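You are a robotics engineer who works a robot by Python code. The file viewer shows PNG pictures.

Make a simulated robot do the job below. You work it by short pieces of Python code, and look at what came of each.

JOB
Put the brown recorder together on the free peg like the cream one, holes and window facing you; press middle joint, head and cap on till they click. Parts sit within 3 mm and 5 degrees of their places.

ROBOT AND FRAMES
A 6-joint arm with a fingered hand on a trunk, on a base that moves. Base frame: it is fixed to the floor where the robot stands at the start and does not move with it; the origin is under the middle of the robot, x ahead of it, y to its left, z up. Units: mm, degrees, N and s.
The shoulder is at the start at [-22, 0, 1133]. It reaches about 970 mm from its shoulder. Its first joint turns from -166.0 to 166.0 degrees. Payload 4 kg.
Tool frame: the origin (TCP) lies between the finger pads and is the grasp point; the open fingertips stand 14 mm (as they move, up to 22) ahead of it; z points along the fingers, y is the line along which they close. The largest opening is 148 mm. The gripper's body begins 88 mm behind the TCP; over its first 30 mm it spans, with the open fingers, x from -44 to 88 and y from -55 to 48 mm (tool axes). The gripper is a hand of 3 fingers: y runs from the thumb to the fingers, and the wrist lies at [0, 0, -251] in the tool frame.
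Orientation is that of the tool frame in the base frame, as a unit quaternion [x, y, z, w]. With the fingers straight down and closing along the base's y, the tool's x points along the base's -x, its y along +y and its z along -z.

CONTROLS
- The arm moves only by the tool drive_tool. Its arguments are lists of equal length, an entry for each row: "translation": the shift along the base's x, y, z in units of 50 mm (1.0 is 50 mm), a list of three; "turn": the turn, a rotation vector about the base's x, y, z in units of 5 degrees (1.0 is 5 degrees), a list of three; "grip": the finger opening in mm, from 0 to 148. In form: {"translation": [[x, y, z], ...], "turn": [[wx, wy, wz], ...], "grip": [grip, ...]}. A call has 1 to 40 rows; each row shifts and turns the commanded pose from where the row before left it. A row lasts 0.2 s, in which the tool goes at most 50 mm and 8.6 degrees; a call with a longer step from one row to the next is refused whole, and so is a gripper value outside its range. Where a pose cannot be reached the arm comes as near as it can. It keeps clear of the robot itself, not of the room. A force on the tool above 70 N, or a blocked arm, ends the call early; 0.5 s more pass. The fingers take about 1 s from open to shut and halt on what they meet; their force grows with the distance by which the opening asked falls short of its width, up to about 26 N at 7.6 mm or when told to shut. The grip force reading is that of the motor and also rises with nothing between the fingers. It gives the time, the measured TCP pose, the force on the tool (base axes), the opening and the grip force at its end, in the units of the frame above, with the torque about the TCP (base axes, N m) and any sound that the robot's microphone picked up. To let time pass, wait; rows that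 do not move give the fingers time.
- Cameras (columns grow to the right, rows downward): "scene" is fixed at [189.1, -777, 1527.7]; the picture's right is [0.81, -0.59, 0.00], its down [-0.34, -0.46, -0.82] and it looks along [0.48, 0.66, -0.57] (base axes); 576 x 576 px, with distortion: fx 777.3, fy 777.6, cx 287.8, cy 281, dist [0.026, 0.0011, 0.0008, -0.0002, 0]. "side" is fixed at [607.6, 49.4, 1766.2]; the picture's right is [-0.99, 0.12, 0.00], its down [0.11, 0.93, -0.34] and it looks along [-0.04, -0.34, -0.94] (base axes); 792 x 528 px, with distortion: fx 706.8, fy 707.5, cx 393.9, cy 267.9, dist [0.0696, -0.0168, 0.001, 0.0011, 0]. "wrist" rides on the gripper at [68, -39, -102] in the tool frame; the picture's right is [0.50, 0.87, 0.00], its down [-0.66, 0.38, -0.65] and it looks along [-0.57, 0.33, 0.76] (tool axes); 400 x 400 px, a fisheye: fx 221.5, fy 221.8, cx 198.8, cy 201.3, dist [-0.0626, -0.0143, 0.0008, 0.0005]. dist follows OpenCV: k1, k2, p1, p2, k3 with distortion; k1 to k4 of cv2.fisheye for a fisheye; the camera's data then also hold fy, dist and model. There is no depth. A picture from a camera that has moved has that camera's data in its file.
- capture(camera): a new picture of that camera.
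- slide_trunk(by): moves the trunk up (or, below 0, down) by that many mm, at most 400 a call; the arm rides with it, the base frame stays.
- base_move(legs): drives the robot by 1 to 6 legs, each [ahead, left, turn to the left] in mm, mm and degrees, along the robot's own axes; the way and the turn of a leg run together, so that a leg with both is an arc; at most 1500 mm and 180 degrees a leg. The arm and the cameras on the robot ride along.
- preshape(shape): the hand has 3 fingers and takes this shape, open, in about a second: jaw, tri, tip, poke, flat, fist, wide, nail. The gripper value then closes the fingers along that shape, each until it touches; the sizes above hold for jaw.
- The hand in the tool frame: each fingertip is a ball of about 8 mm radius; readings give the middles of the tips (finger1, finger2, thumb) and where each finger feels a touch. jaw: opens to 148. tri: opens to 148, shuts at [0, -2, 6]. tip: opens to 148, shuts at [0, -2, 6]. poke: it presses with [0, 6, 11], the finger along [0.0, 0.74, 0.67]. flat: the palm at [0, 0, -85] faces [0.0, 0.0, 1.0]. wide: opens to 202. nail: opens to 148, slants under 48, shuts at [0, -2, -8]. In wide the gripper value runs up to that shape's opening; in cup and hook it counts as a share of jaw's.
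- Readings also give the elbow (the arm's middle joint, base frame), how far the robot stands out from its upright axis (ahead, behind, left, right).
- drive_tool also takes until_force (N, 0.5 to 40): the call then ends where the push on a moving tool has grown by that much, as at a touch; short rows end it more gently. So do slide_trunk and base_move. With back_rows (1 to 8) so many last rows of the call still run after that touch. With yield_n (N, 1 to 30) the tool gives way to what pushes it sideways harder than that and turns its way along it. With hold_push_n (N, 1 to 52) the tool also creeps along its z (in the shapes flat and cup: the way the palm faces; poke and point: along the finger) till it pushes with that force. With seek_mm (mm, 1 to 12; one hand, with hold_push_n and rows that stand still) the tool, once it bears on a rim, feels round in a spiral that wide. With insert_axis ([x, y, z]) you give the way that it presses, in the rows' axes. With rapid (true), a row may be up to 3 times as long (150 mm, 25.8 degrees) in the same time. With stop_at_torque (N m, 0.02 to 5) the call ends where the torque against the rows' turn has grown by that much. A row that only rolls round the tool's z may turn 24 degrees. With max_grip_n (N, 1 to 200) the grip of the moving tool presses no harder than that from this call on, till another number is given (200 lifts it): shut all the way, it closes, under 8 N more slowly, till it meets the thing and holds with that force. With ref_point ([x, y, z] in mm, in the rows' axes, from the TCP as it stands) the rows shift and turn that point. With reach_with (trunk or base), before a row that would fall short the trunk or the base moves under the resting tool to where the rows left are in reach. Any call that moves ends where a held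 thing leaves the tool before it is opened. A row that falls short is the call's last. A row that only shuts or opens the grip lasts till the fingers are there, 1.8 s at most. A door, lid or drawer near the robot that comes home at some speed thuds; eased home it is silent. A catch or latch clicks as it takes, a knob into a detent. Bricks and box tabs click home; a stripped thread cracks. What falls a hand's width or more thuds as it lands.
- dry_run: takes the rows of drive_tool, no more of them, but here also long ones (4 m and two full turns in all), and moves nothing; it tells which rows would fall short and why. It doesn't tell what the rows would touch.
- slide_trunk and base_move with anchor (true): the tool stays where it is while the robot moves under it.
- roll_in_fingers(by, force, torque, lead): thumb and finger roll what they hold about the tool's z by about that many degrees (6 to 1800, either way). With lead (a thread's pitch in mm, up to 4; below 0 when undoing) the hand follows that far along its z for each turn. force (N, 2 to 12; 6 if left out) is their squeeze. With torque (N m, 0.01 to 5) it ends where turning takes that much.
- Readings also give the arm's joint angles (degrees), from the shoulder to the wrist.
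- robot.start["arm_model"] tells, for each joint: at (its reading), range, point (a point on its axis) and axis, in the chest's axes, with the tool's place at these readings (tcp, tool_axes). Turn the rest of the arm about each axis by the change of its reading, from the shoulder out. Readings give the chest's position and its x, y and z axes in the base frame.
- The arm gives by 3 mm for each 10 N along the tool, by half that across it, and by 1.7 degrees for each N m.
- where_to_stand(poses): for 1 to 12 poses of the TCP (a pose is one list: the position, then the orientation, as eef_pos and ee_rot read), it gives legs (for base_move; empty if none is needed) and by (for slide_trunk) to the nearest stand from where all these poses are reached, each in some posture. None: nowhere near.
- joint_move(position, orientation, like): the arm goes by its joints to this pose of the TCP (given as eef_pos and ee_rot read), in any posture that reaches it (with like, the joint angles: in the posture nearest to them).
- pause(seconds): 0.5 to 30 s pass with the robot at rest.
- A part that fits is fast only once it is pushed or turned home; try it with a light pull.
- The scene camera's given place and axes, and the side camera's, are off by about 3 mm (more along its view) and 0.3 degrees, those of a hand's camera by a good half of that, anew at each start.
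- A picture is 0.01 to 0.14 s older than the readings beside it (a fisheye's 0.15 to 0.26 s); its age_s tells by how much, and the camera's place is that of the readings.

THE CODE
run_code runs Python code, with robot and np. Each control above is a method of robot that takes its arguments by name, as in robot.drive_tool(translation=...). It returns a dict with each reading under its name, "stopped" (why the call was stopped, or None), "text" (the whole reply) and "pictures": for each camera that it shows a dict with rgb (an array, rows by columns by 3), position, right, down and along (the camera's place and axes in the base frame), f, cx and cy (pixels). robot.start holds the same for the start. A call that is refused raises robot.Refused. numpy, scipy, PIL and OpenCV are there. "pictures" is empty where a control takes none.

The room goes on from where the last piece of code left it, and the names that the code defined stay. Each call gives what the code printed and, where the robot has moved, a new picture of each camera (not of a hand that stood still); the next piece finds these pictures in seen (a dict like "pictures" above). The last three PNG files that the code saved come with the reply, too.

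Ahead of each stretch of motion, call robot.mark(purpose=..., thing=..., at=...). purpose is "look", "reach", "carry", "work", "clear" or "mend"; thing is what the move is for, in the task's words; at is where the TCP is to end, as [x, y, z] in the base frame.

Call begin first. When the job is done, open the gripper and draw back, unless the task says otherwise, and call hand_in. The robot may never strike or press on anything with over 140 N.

Request:
begin()

```text
The code runs in /workdir/runs/start0.
time: 0.0
eef_pos: [198.7, -370.3, 1039.6]
ee_rot: [0.0, 1.0, -0.001, 0.0]
wrist_force: [-0.2, 0.7, -0.4]
torque: [0.03, -0.01, -0.03]
gripper_width: 147.7
gripper_force: 0.1
shape: jaw
fingertips: [[70.5, 41.3, 5.9], [-70.9, 40.7, 5.4], [0.0, -81.7, 5.6]]
joint angles: [61.6, 12.7, 0.0, 113.6, 8.2, 50.5, -156.7]
elbow: [80.1, -105.9, 1477.5]
trunk travel left (down, up): [-282.0, 35.0]
robot x, y, heading: [0.8, -2.5, 0.3]
stands out: [281.0, 273.0, 359.0, 461.0]
chest position: [-53.2, 0.2, 1136.8]
chest axes: [[0.9922, 0.0, -0.1247], [0.0, 1.0, 0.0], [0.1247, 0.0, 0.9922]]
at 0 s; pictures: scene, wrist, side
```

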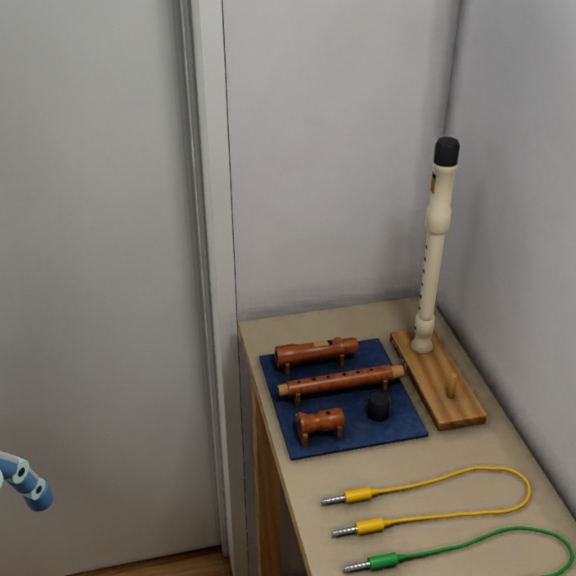

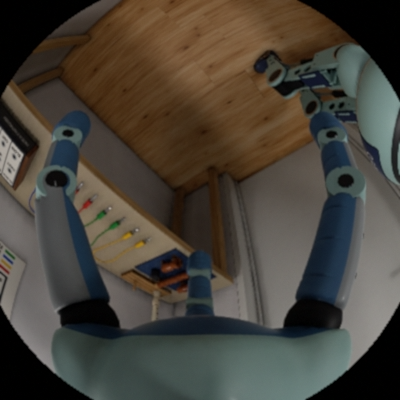

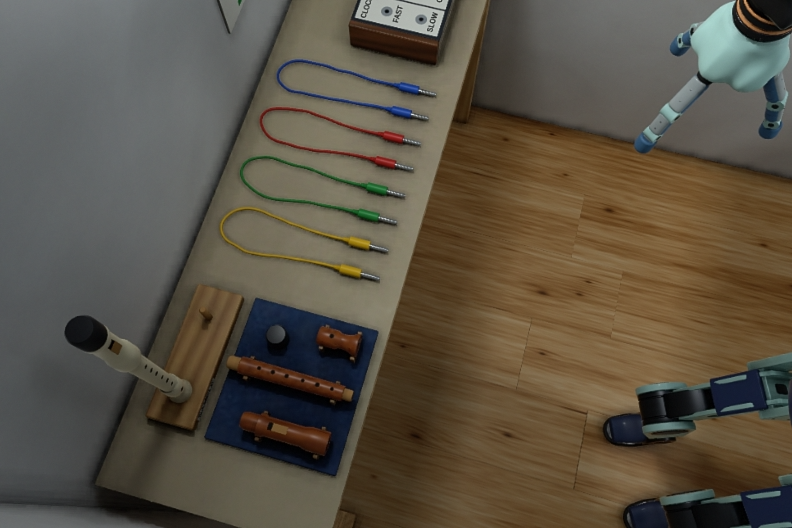

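```python
import numpy as np, cv2
from PIL import Image
S=robot.start
print(S.keys())
for k,v in S.items():
    if k not in('pictures','text'): print(k,v)
for n,p in S['pictures'].items():
    print(n,{k:(v if k!='rgb' else v.shape) for k,v in p.items()})
def zoom(p,box,s,name):
    im=Image.fromarray(p['rgb']).crop(box)
    im=im.resize((im.width*s,im.height*s),Image.BICUBIC); im.save(name)
zoom(S['pictures']['scene'],(240,300,500,480),5,'a.png')
zoom(S['pictures']['side'],(130,270,400,490),5,'b.png')
zoom(S['pictures']['scene'],(380,120,500,370),5,'c.png')
```

```text
dict_keys(['stopped', 'text', 'time', 'eef_pos', 'ee_rot', 'wrist_force', 'torque', 'gripper_width', 'gripper_force', 'shape', 'fingertips', 'joint angles', 'elbow', 'trunk travel left (down, up)', 'robot x, y, heading', 'stands out', 'chest position', 'chest axes', 'pictures', 'arm_model'])
stopped None
time 0.0
eef_pos [198.7, -370.3, 1039.6]
ee_rot [0.0, 1.0, -0.001, 0.0]
wrist_force [-0.2, 0.7, -0.4]
torque [0.03, -0.01, -0.03]
gripper_width 147.7
gripper_force 0.1
shape jaw
fingertips [[70.5, 41.3, 5.9], [-70.9, 40.7, 5.4], [0.0, -81.7, 5.6]]
joint angles [61.6, 12.7, 0.0, 113.6, 8.2, 50.5, -156.7]
elbow [80.1, -105.9, 1477.5]
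trunk travel left (down, up) [-282.0, 35.0]
robot x, y, heading [0.8, -2.5, 0.3]
stands out [281.0, 273.0, 359.0, 461.0]
chest position [-53.2, 0.2, 1136.8]
chest axes [[0.9922, 0.0, -0.1247], [0.0, 1.0, 0.0], [0.1247, 0.0, 0.9922]]
arm_model {'at': [61.65, 12.71, 0.0, 113.62, 8.19, 50.53, -156.68], 'range': [[-164.0, 164.0], [-84.0, 118.0], [0.0, 0.0], [2.0, 147.0], [-164.0, 164.0], [-115.0, 115.0], [-172.0, 172.0]], 'point': [[30.0, 0.0, -167.5], [30.0, 0.0, 0.0], [41.7, -21.7, 109.6], [86.7, -105.1, 356.9], [139.7, -203.4, 322.0], [229.6, -370.0, 182.7], [238.4, -370.0, 113.3]], 'axis': [[0.0, 0.0, -1.0], [0.88, 0.4749, 0.0], [0.0, 0.0, 0.0], [0.88, 0.4749, 0.0], [0.3826, -0.709, -0.5925], [0.9111, 0.3958, 0.1147], [0.1249, 0.0, -0.9922]], 'slides': [False, False, False, False, False, False, False], 'tcp': [261.0, -370.0, -66.0], 'tool_axes': [[-0.9922, 0.0, -0.1249], [0.0, 1.0, 0.0], [0.1249, 0.0, -0.9922]]}
scene {'position': array([ 189.1, -777. , 1527.7]), 'right': array([ 0.8107, -0.5855,  0.    ]), 'down': array([-0.3357, -0.4648, -0.8193]), 'along': array([ 0.4797,  0.6642, -0.5733]), 'f': 777.3, 'cx': 287.8, 'cy': 281.0, 'fy': 777.6, 'dist': array([ 0.026 ,  0.0011,  0.0008, -0.0002,  0.    ]), 'model': 'radial', 'age_s': 0.101, 'rgb': (576, 576, 3)}
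wrist {'position': array([ 131.5, -410.7, 1141.9]), 'right': array([-0.5013,  0.8653, -0.0013]), 'down': array([0.6536, 0.3797, 0.6547]), 'along': array([ 0.567 ,  0.3273, -0.7559]), 'f': 221.5, 'cx': 198.8, 'cy': 201.3, 'fy': 221.8, 'dist': array([-0.0626, -0.0143,  0.0008,  0.0005]), 'model': 'fisheye', 'age_s': 0.202, 'rgb': (400, 400, 3)}
side {'position': array([ 607.6,   49.4, 1766.2]), 'right': array([-0.9926,  0.1211,  0.    ]), 'down': array([ 0.1139,  0.9341, -0.3383]), 'along': array([-0.041 , -0.3358, -0.941 ]), 'f': 706.8, 'cx': 393.9, 'cy': 267.9, 'fy': 707.5, 'dist': array([ 0.0696, -0.0168,  0.001 ,  0.0011,  0.    ]), 'model': 'radial', 'age_s': 0.059, 'rgb': (528, 792, 3)}
at 0 s; pictures: a.png, b.png, c.png
```

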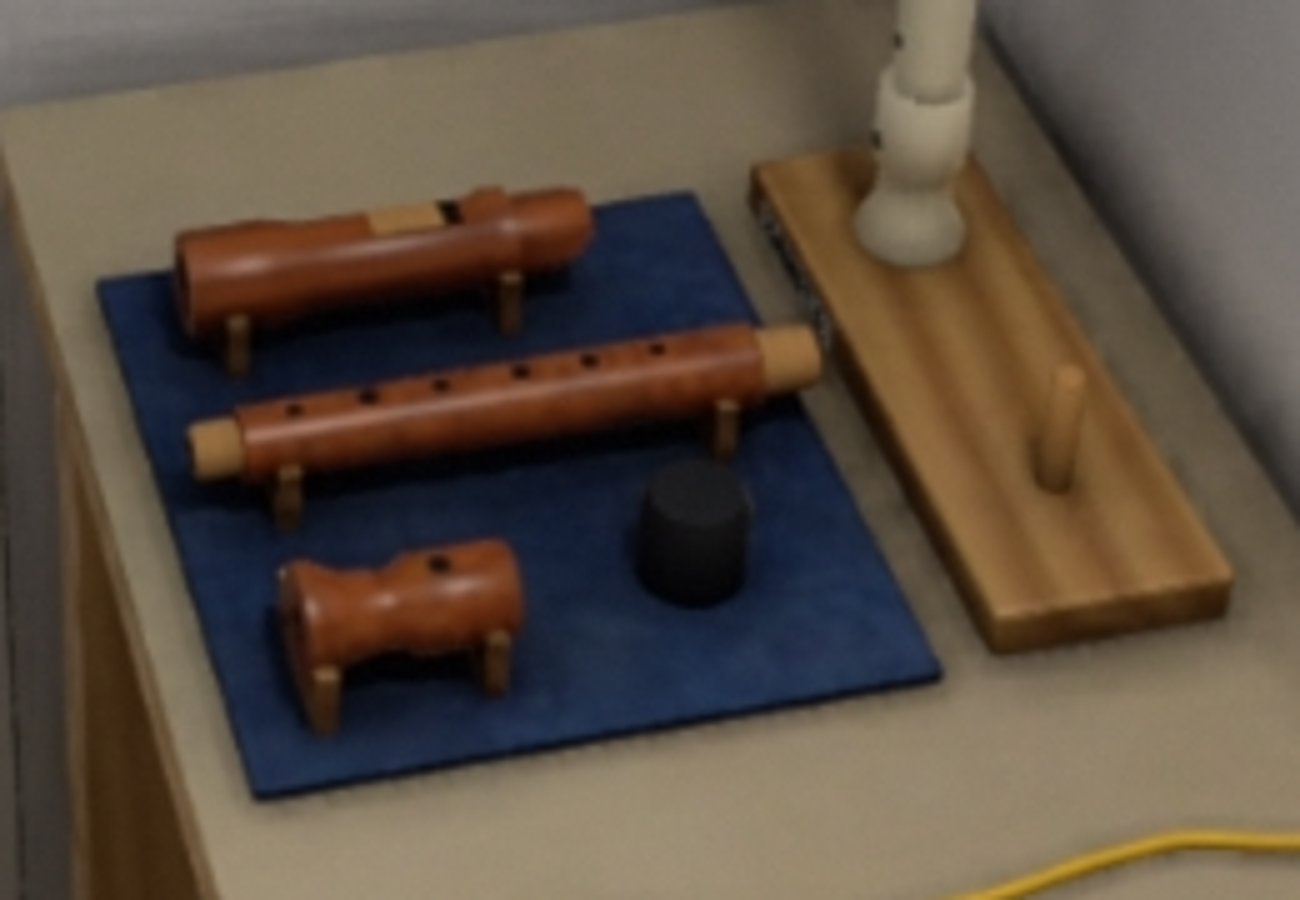

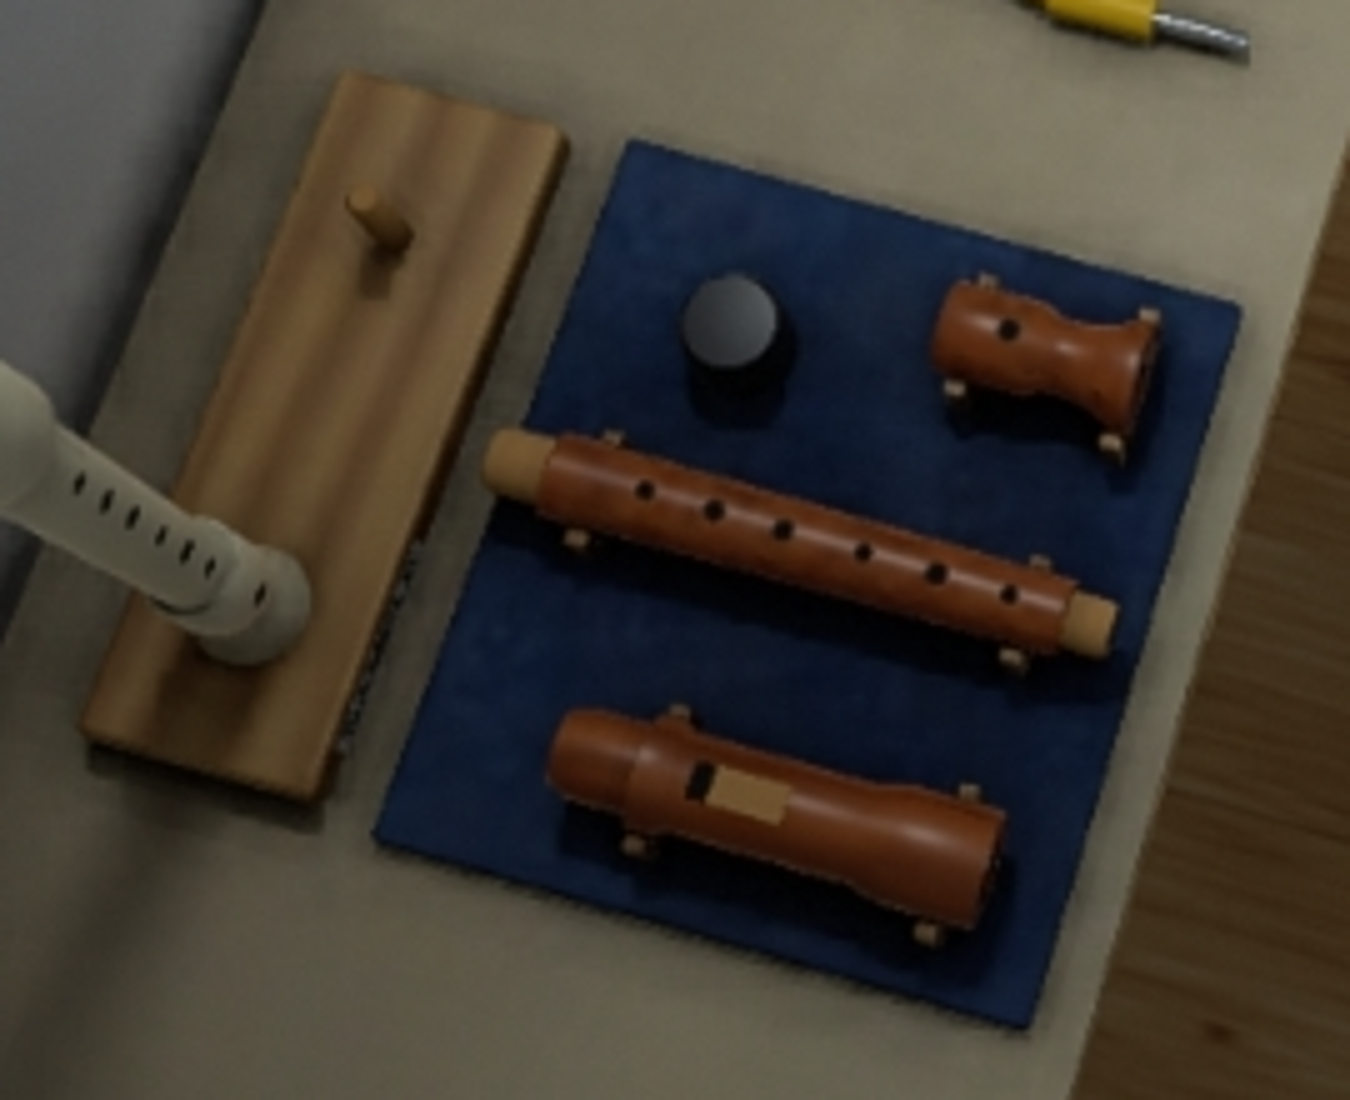

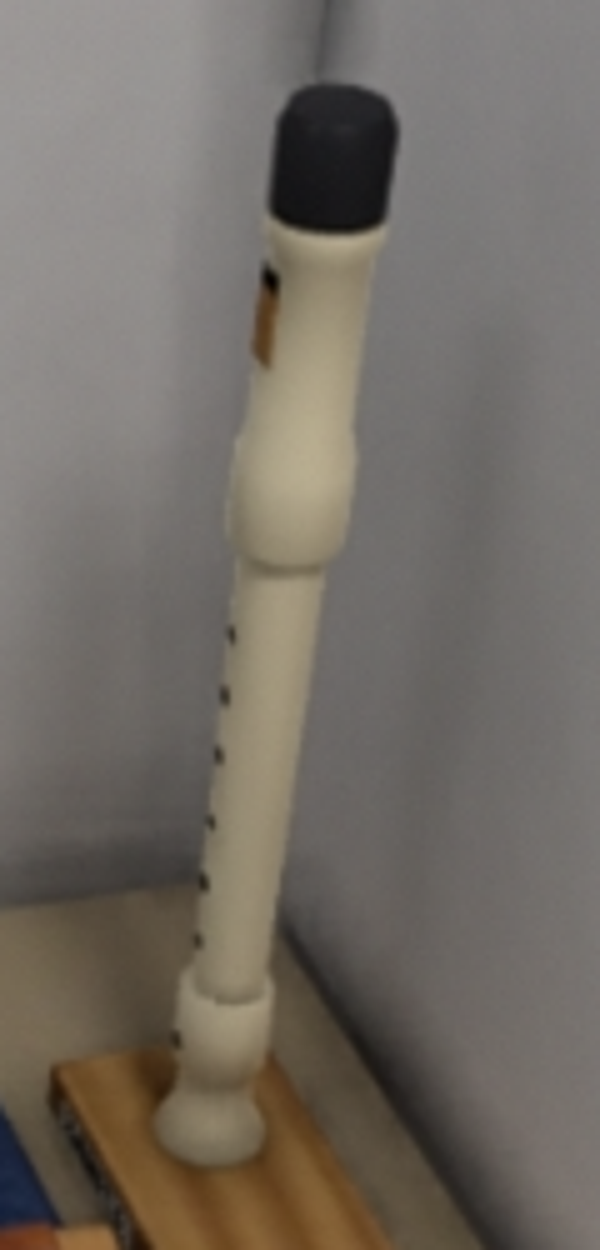

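```python
def cap(cam,n=1):
    ims=[]
    for i in range(n):
        r=robot.capture(camera=cam)
        p=r['pictures'][cam]; ims.append(p['rgb'].astype(np.float32))
    p=dict(p); p['rgb']=np.clip(np.mean(ims,0)+.5,0,255).astype(np.uint8); p['rgbf']=np.mean(ims,0)
    return p
def Kmat(p): return np.array([[p['f'],0,p['cx']],[0,p.get('fy',p['f']),p['cy']],[0,0,1.]])
def Rcam(p):
    R=np.array([p['right'],p['down'],p['along']],float)
    U,_,Vt=np.linalg.svd(R); return U@Vt
def proj(p,X):
    X=np.atleast_2d(np.array(X,float)); Xc=(X-p['position'])@Rcam(p).T
    if p['model']=='fisheye':
        r=np.hypot(Xc[:,0],Xc[:,1]); th=np.arctan2(r,Xc[:,2]); k=p['dist']
        td=th*(1+k[0]*th**2+k[1]*th**4+k[2]*th**6+k[3]*th**8)
        s=td/np.maximum(r,1e-9)
        return np.c_[p['f']*Xc[:,0]*s+p['cx'],p['fy']*Xc[:,1]*s+p['cy']]
    uv,_=cv2.projectPoints(Xc.reshape(-1,1,3),np.zeros(3),np.zeros(3),Kmat(p),np.array(p['dist'],float))
    return uv.reshape(-1,2)
def ray(p,uv):
    uv=np.array(uv,float).reshape(1,1,2)
    if p['model']=='fisheye':
        x=(uv[0,0,0]-p['cx'])/p['f']; y=(uv[0,0,1]-p['cy'])/p['fy']; td=np.hypot(x,y); th=td;k=p['dist']
        for i in range(30):
            f=th*(1+k[0]*th**2+k[1]*th**4+k[2]*th**6+k[3]*th**8)-td
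            th-=f/(1+3*k[0]*th**2+5*k[1]*th**4+7*k[2]*th**6+9*k[3]*th**8)
        d=np.array([np.sin(th)*x/td,np.sin(th)*y/td,np.cos(th)])
    else:
        xy=cv2.undistortPoints(uv,Kmat(p),np.array(p['dist'],float)).ravel(); d=np.r_[xy,1]
    d=Rcam(p).T@d; return d/np.linalg.norm(d)
def tri(obs):
    A=np.zeros((3,3));b=np.zeros(3)
    for p,uv in obs:
        d=ray(p,uv);M=np.eye(3)-np.outer(d,d);A+=M;b+=M@p['position']
    X=np.linalg.solve(A,b)
    return X,[np.round(proj(p,X)[0]-uv,2) for p,uv in obs]
def onz(p,uv,z):
    d=ray(p,uv); return p['position']+d*(z-p['position'][2])/d[2]
sc0=cap('scene',8); sd0=cap('side',8)
np.set_printoptions(precision=2,suppress=True,linewidth=150)
def z2(u,v,box,s): return np.array([box[0]+(u+.5)/s-.5,box[1]+(v+.5)/s-.5])
A=(240,300);B=(130,270)
pairs={'h1':((657,349),(646,490)),'h2':((589,360),(714,510)),'h3':((521,372),(783,529)),'h4':((441,385),(863,552)),'h5':((368,397),(935,573)),'h6':((294,410),(1009,594)),
'foothole':((439,565),(1008,329)),'pegtop':((1070,376),(362,198)),'captop':((696,490),(730,321)),
'matA':((98,283),(1029,1027)),'matB':((256,796),(1241,308)),'matC':((941,676),(630,142)),'matD':((692,193),(374,835)),
'st1':((994,618),(566,133)),'st2':((1231,577),(345,72)),'st3':((755,167),(320,795)),'win':((450,212),(701,781))}
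P={}
for k,(a,b) in pairs.items():
    X,e=tri([(sc0,z2(*a,A,5)),(sd0,z2(*b,B,5))]);P[k]=X;print(k,X,e)
def zoomg(p,box,s,name,g=0.7):
    im=(np.clip(p['rgb']/255.,0,1)**g*255).astype(np.uint8)
    im=Image.fromarray(im).crop(box)
    im=im.resize((im.width*s,im.height*s),Image.LANCZOS); im.save(name)
zoomg(sc0,(265,325,415,455),9,'a.png')
zoomg(sd0,(215,310,375,470),8,'b.png')
zoomg(sd0,(55,275,255,440),7,'c.png')
```

```text
h1 [ 768.9  -174.32  795.97] [array([-0.19,  0.05]), array([-0.18, -0.09])]
h2 [ 750.62 -166.44  795.7 ] [array([-0.15,  0.04]), array([-0.14, -0.07])]
h3 [ 732.14 -158.88  795.38] [array([-0.15,  0.03]), array([-0.14, -0.07])]
h4 [ 710.75 -149.84  795.19] [array([-0.14,  0.03]), array([-0.13, -0.06])]
h5 [ 691.5  -141.63  794.91] [array([-0.07,  0.01]), array([-0.06, -0.03])]
h6 [ 671.88 -133.48  794.5 ] [array([-0.08,  0.02]), array([-0.08, -0.03])]
foothole [ 665.19 -206.91  797.64] [array([-0.02,  0.  ]), array([-0.02, -0.01])]
pegtop [ 839.86 -262.6   812.94] [array([-0.1 ,  0.03]), array([-0.09, -0.05])]
captop [ 743.4  -220.53  791.59] [array([-0.09,  0.02]), array([-0.08, -0.04])]
matA [679.67 -22.77 759.93] [array([-0.42,  0.07]), array([-0.44, -0.18])]
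matB [ 599.35 -215.15  759.35] [array([-0.21,  0.04]), array([-0.18, -0.07])]
matC [ 774.02 -288.03  758.62] [array([-0.13,  0.04]), array([-0.11, -0.06])]
matD [854.14 -95.84 760.05] [array([-0.13,  0.03]), array([-0.14, -0.06])]
st1 [ 790.59 -289.01  771.29] [array([-0.31,  0.09]), array([-0.26, -0.14])]
st2 [ 853.87 -315.67  771.52] [array([-0.17,  0.05]), array([-0.14, -0.08])]
st3 [ 866.88 -107.54  771.57] [array([-1.  ,  0.28]), array([-1.06, -0.51])]
win [758.31 -93.56 797.03] [array([-0.21,  0.05]), array([-0.21, -0.1 ])]
at 0 s; pictures: a.png, b.png, c.png
```

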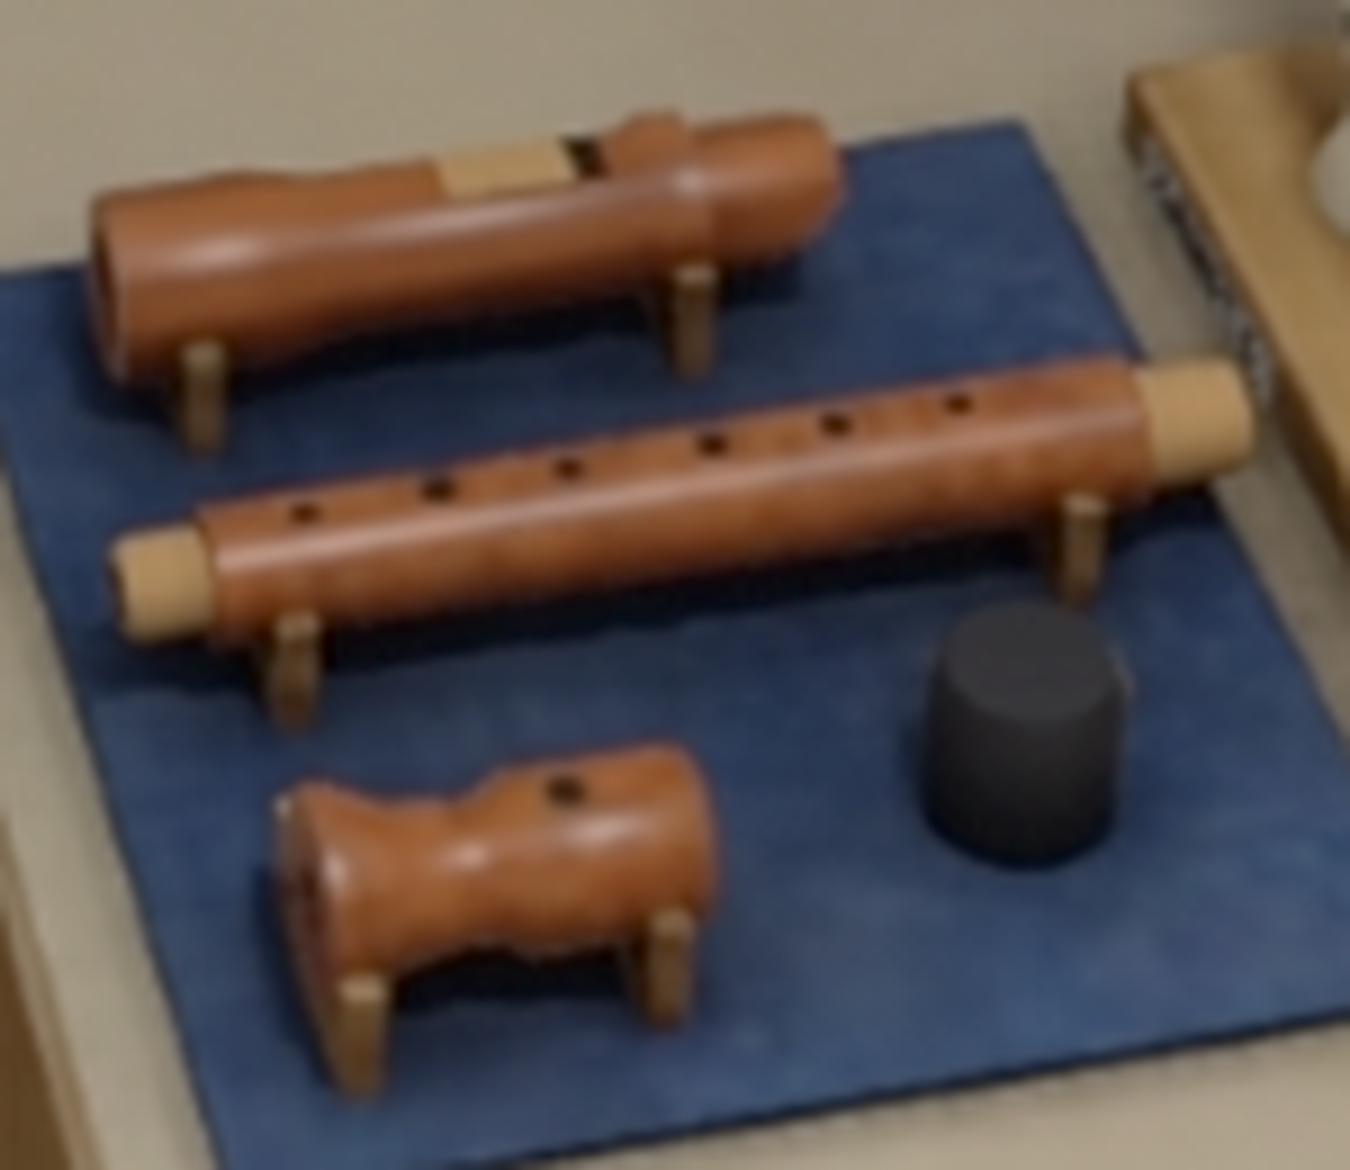

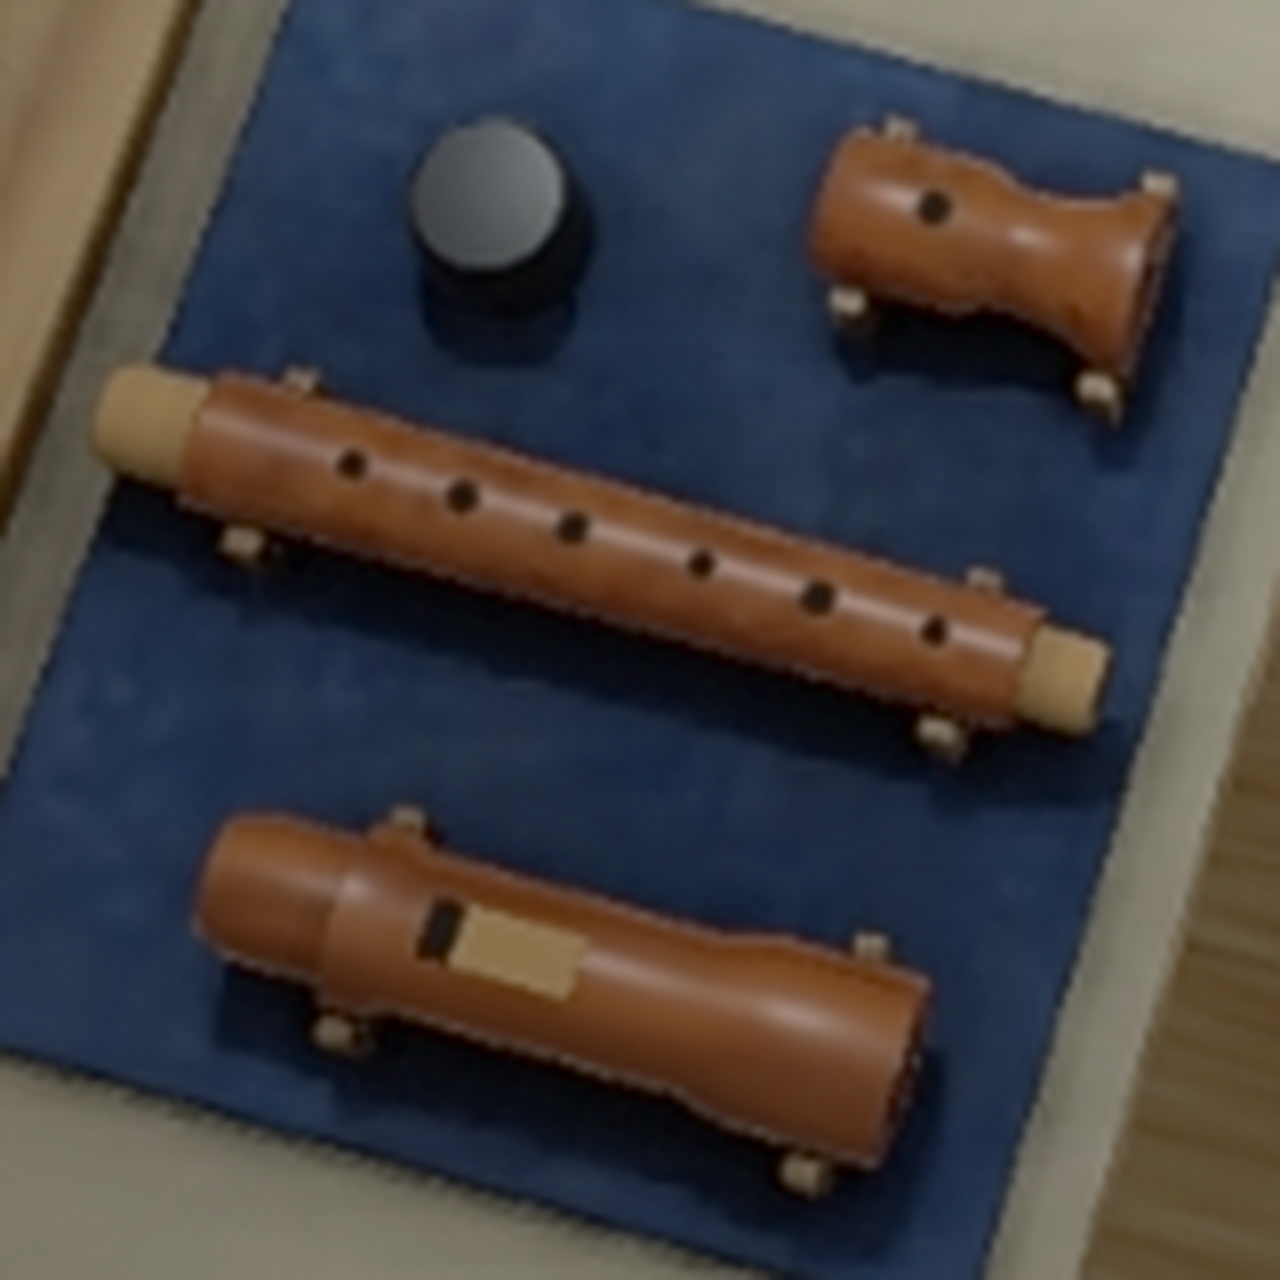

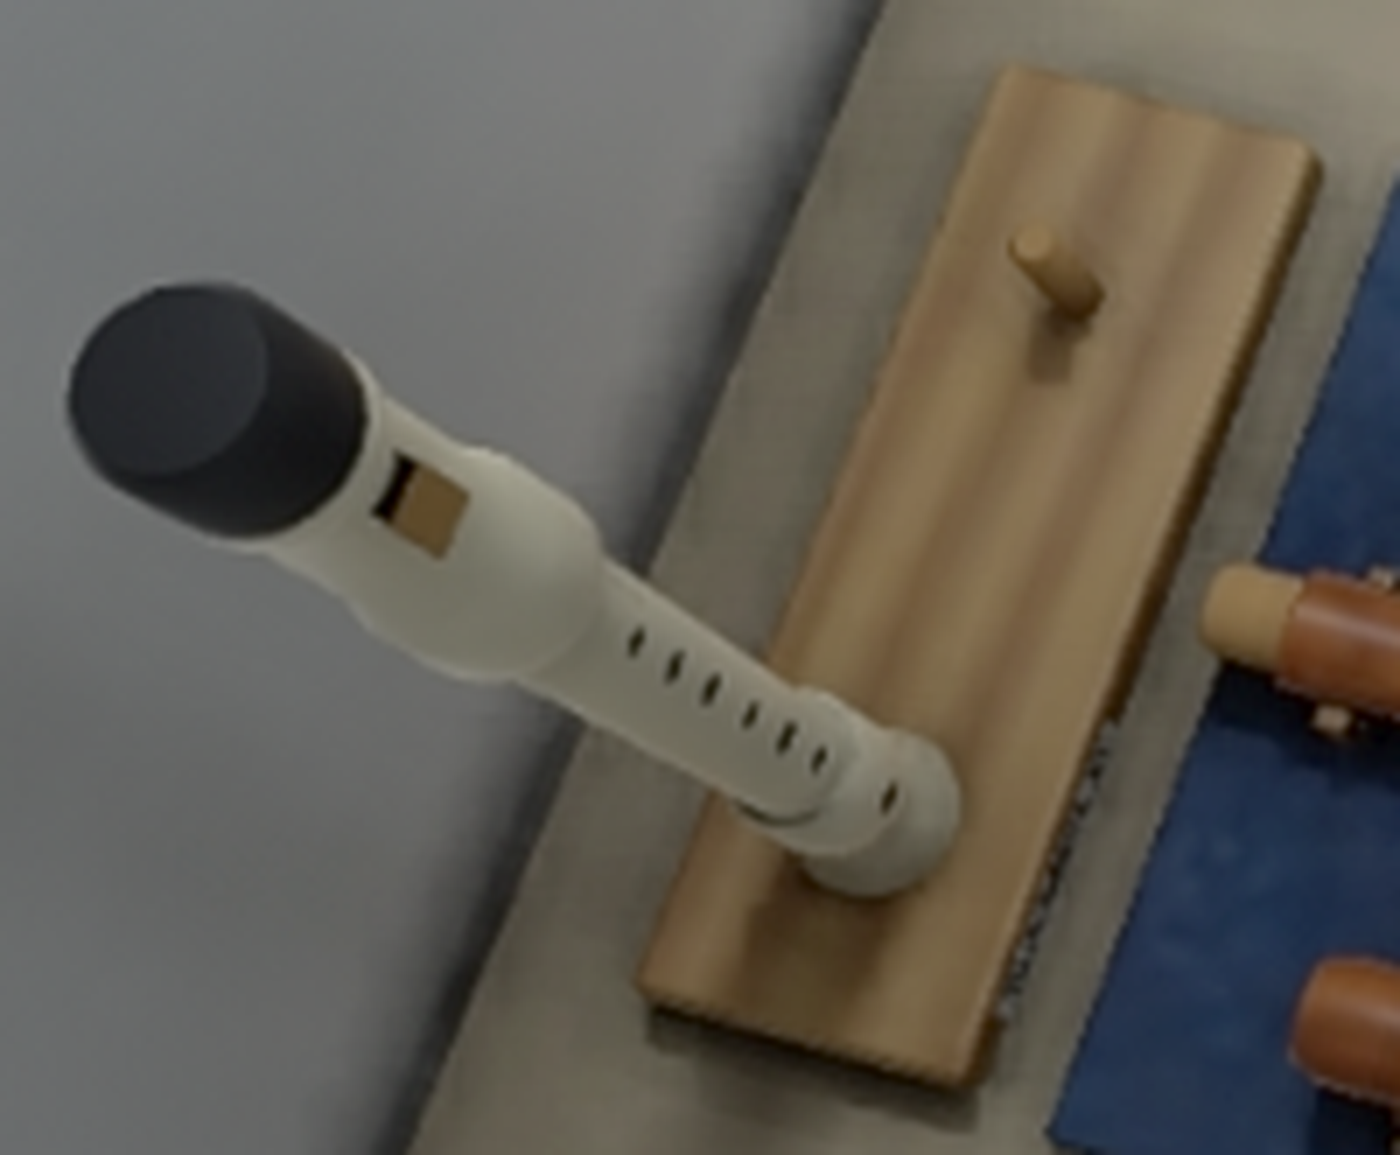

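```python
d1=P['matC']-P['matB'];d2=P['matD']-P['matA'];d3=P['h1']-P['h6'];d4=P['matA']-P['matB'];d5=P['matD']-P['matC']
for d in(d1,d2,d3,P['st2']-P['st1']):print(np.degrees(np.arctan2(d[1],d[0])))
for d in(d4,d5,P['st3']-P['st1']):print(np.degrees(np.arctan2(d[1],d[0]))-90)
TH=np.radians(-22.7)
U=np.array([np.cos(TH),np.sin(TH),0]);V=np.array([-np.sin(TH),np.cos(TH),0]);Z=np.array([0,0,1.])
RT=np.array([U,V,Z]).T
def T(X): return np.array(X,float)@RT
def Bf(X): return np.array(X,float)@RT.T
for k in P: print(k,T(P[k]))
print('table corners',T(onz(sc0,(239,321),757)),T(onz(sc0,(416,297),757)),T(onz(sd0,(96,484),757)),T(onz(sd0,(490,0),757)),T(onz(sd0,(335,527),757)),T(onz(sd0,(292,0),757)))
print('floor wall',T(onz(sc0,(220,546),0)),T(onz(sc0,(80,574),0)),T(onz(sd0,(480,107),0)),T(onz(sd0,(790,176),0)))
print('feet',T(onz(sd0,(604,430),30)),T(onz(sd0,(624,515),30)),T(onz(sd0,(640,400),450)))
w0=cap('wrist',4)
zoomg(w0,(0,0,400,400),3,'a.png')
zoomg(sd0,(592,0,792,180),6,'b.png')
zoomg(sd0,(0,0,792,528),2,'c.png')
```

```text
-22.647502326894312
-22.722829942353872
-22.828645510442353
-22.847842962271535
-22.660165987154087
-22.629603583963913
-22.801503400506746
h1 [776.61 135.91 795.97]
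h2 [756.7  136.12 795.7 ]
h3 [736.74 135.96 795.38]
h4 [713.52 136.05 795.19]
h5 [692.59 136.2  794.91]
h6 [671.34 136.14 794.5 ]
foothole [693.51  65.81 797.64]
pegtop [876.14  81.85 812.94]
captop [770.92  83.43 791.59]
matA [635.81 241.28 759.93]
matB [635.95  32.81 759.35]
matC [825.21  32.98 758.62]
matD [824.96 241.2  760.05]
st1 [840.88  38.48 771.29]
st2 [909.54  38.3  771.52]
st3 [841.23 235.33 771.57]
win [735.67 206.33 797.03]
table corners [622.57 337.19 757.  ] [923.6  334.21 757.  ] [942.57 336.96 757.  ] [ 613.57 -589.8   757.  ] [616.21 303.91 757.  ] [ 944.58 -496.73  757.  ]
floor wall [577.28 483.19   0.  ] [263.83 483.3    0.  ] [ 608.81 -871.66    0.  ] [-252.15 -880.32    0.  ]
feet [116.48 -61.41  30.  ] [ 42.   113.64  30.  ] [165.63 -50.4  450.  ]
at 0 s; pictures: a.png, b.png, c.png
```

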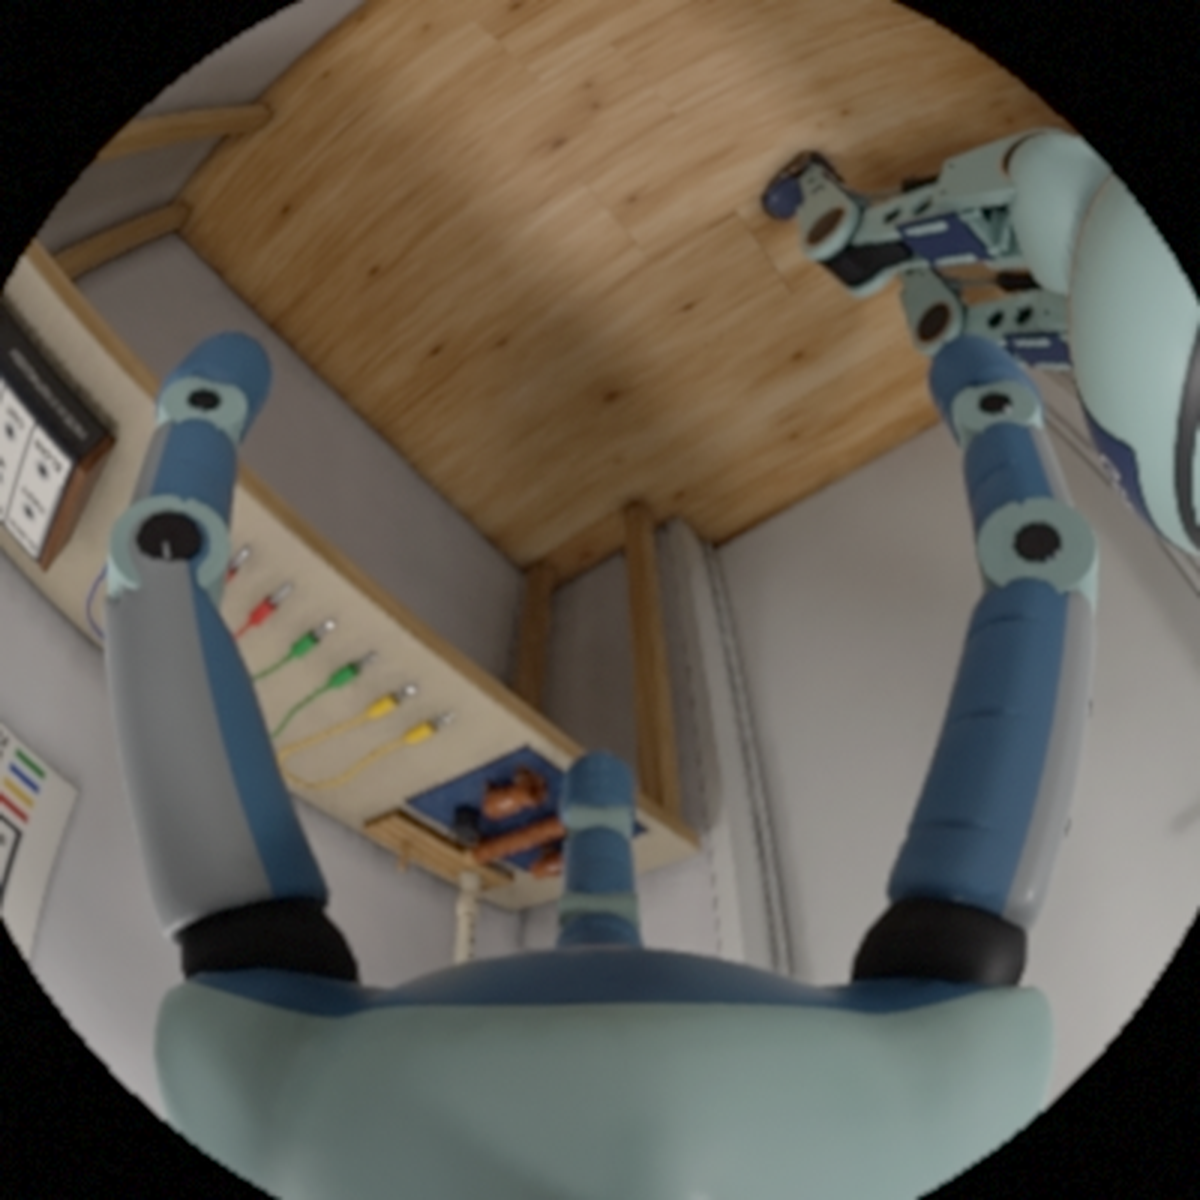

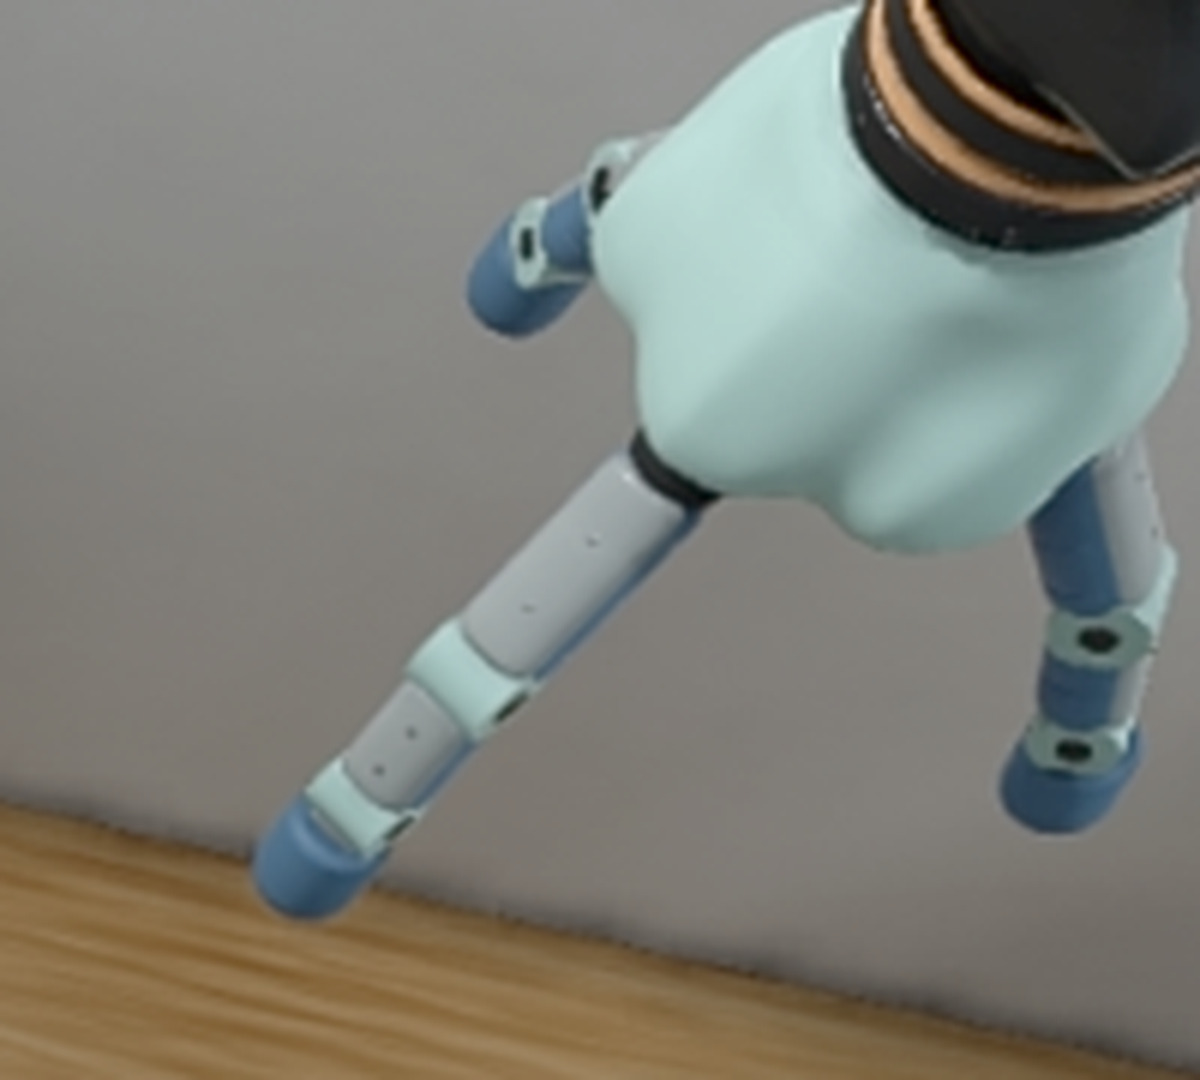

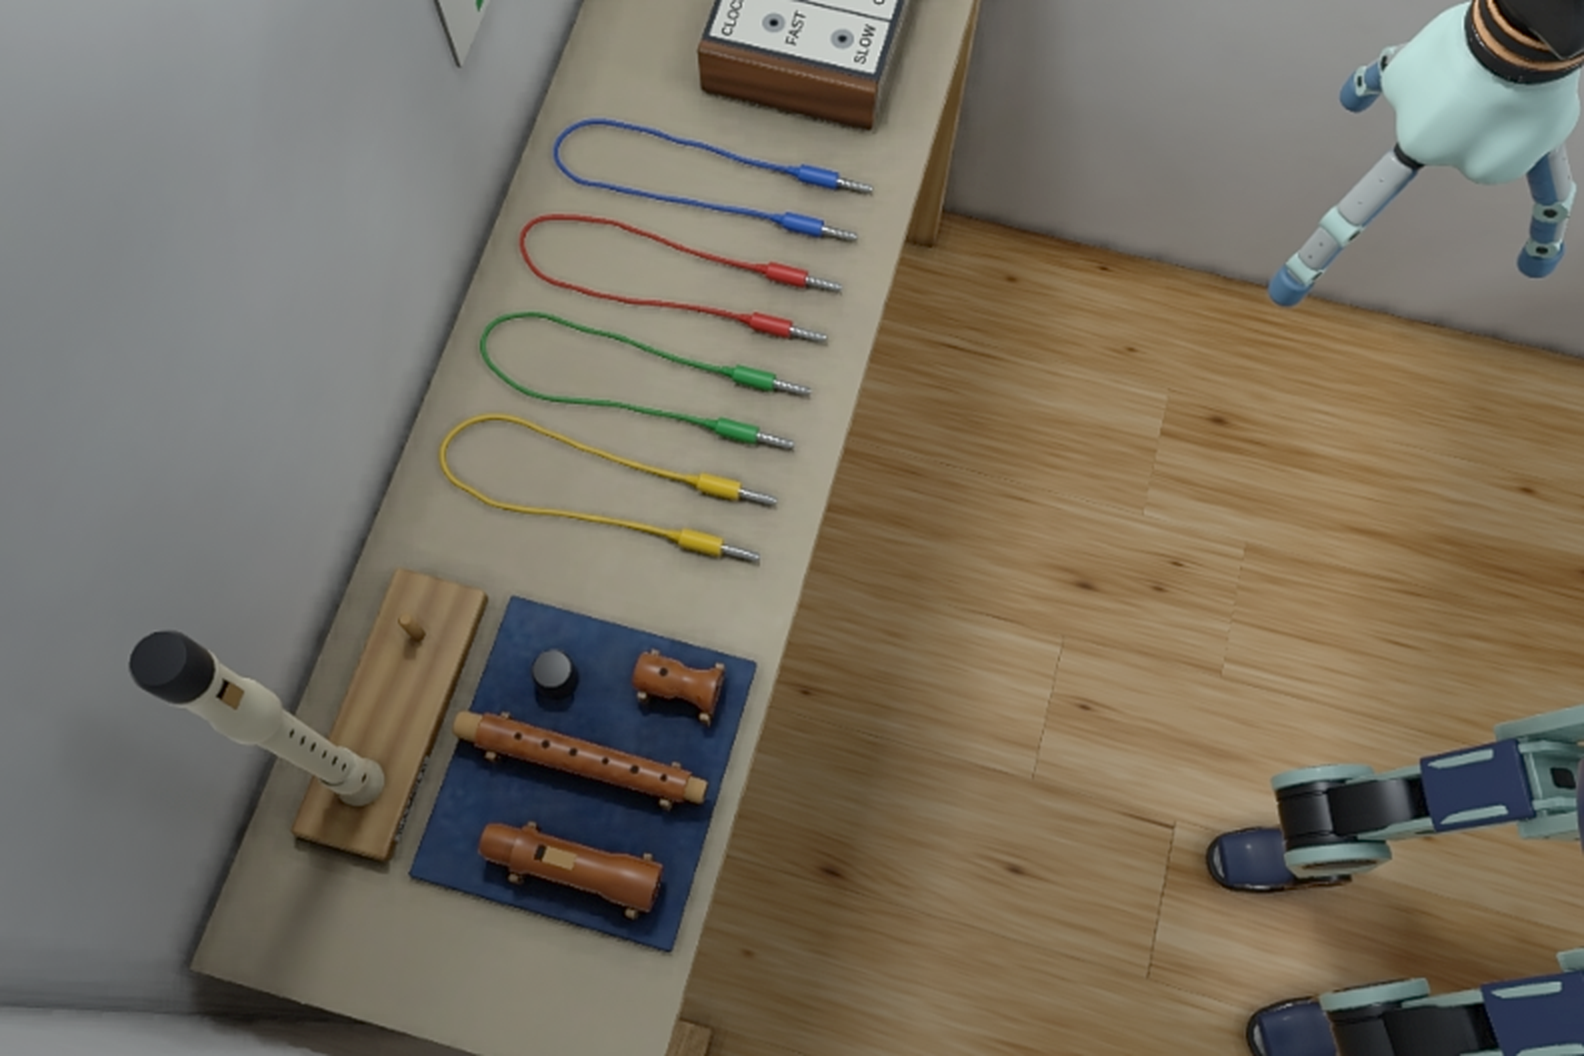

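```python
from scipy.ndimage import map_coordinates
from PIL import ImageDraw
def samp(p,X):
    uv=proj(p,X.reshape(-1,3)); im=p.get('rgbf',p['rgb'].astype(np.float32))
    return np.stack([map_coordinates(im[...,c],[uv[:,1],uv[:,0]],order=3,mode='nearest') for c in range(3)],-1).reshape(X.shape[:-1]+(3,))
def rect(p,c,ax,s0,s1,w=30,k=8,g=0.7,grid=True):
    c=np.array(c,float);ax=np.array(ax,float)
    d=c+ax*(s0+s1)/2-p['position']; n=np.cross(ax,d);n/=np.linalg.norm(n)
    s=np.arange(s0,s1,1/k);t=np.arange(-w,w,1/k)
    X=c+s[None,:,None]*ax+t[:,None,None]*n
    im=Image.fromarray((np.clip(samp(p,X)/255,0,1)**g*255).astype(np.uint8))
    if grid:
        D=ImageDraw.Draw(im,'RGBA')
        for a in range(int(np.ceil(s0/10))*10,int(s1),10):
            D.line([((a-s0)*k,0),((a-s0)*k,im.height)],fill=(255,255,255,70));D.text(((a-s0)*k+2,2),str(a),fill=(255,255,0,255))
        for b in range(-int(w//10)*10,int(w),10):
            D.line([(0,(b+w)*k),(im.width,(b+w)*k)],fill=(255,255,255,70));D.text((2,(b+w)*k),str(b),fill=(255,255,0,255))
    return im
def vstack(ims,name):
    W=max(i.width for i in ims);H=sum(i.height for i in ims);o=Image.new('RGB',(W,H));y=0
    for i in ims:o.paste(i,(0,y));y+=i.height
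    o.save(name)
def hstack(ims,name=None):
    W=sum(i.width for i in ims);H=max(i.height for i in ims);o=Image.new('RGB',(W,H));x=0
    for i in ims:o.paste(i,(x,0));x+=i.width
    if name:o.save(name)
    return o
vstack([rect(p,Bf([0,65.8,782.3]),U,635,725,k=10) for p in(sc0,sd0)],'a.png')
vstack([rect(p,Bf([0,136,782.5]),U,630,840,k=7,w=25) for p in(sc0,sd0)]+[rect(p,Bf([0,206.3,782.5]),U,630,840,k=7,w=25) for p in(sc0,sd0)],'b.png')
Xc,e=tri([(sc0,z2(336,108,(380,120),5)),(sd0,z2(170,378,(55,275),7))]);print(T(Xc),e)
vstack([rect(p,Bf([876,191.8,0]),Z,750,1130,k=4,w=35) for p in(sc0,sd0)]+[rect(p,Bf([876.1,81.85,0]),Z,750,1130,k=4,w=35) for p in(sc0,sd0)],'c.png')
```

```text
[ 875.76  192.37 1109.38] [array([ 0.28, -0.13]), array([0.38, 0.21])]
at 0 s; pictures: a.png, b.png, c.png
```

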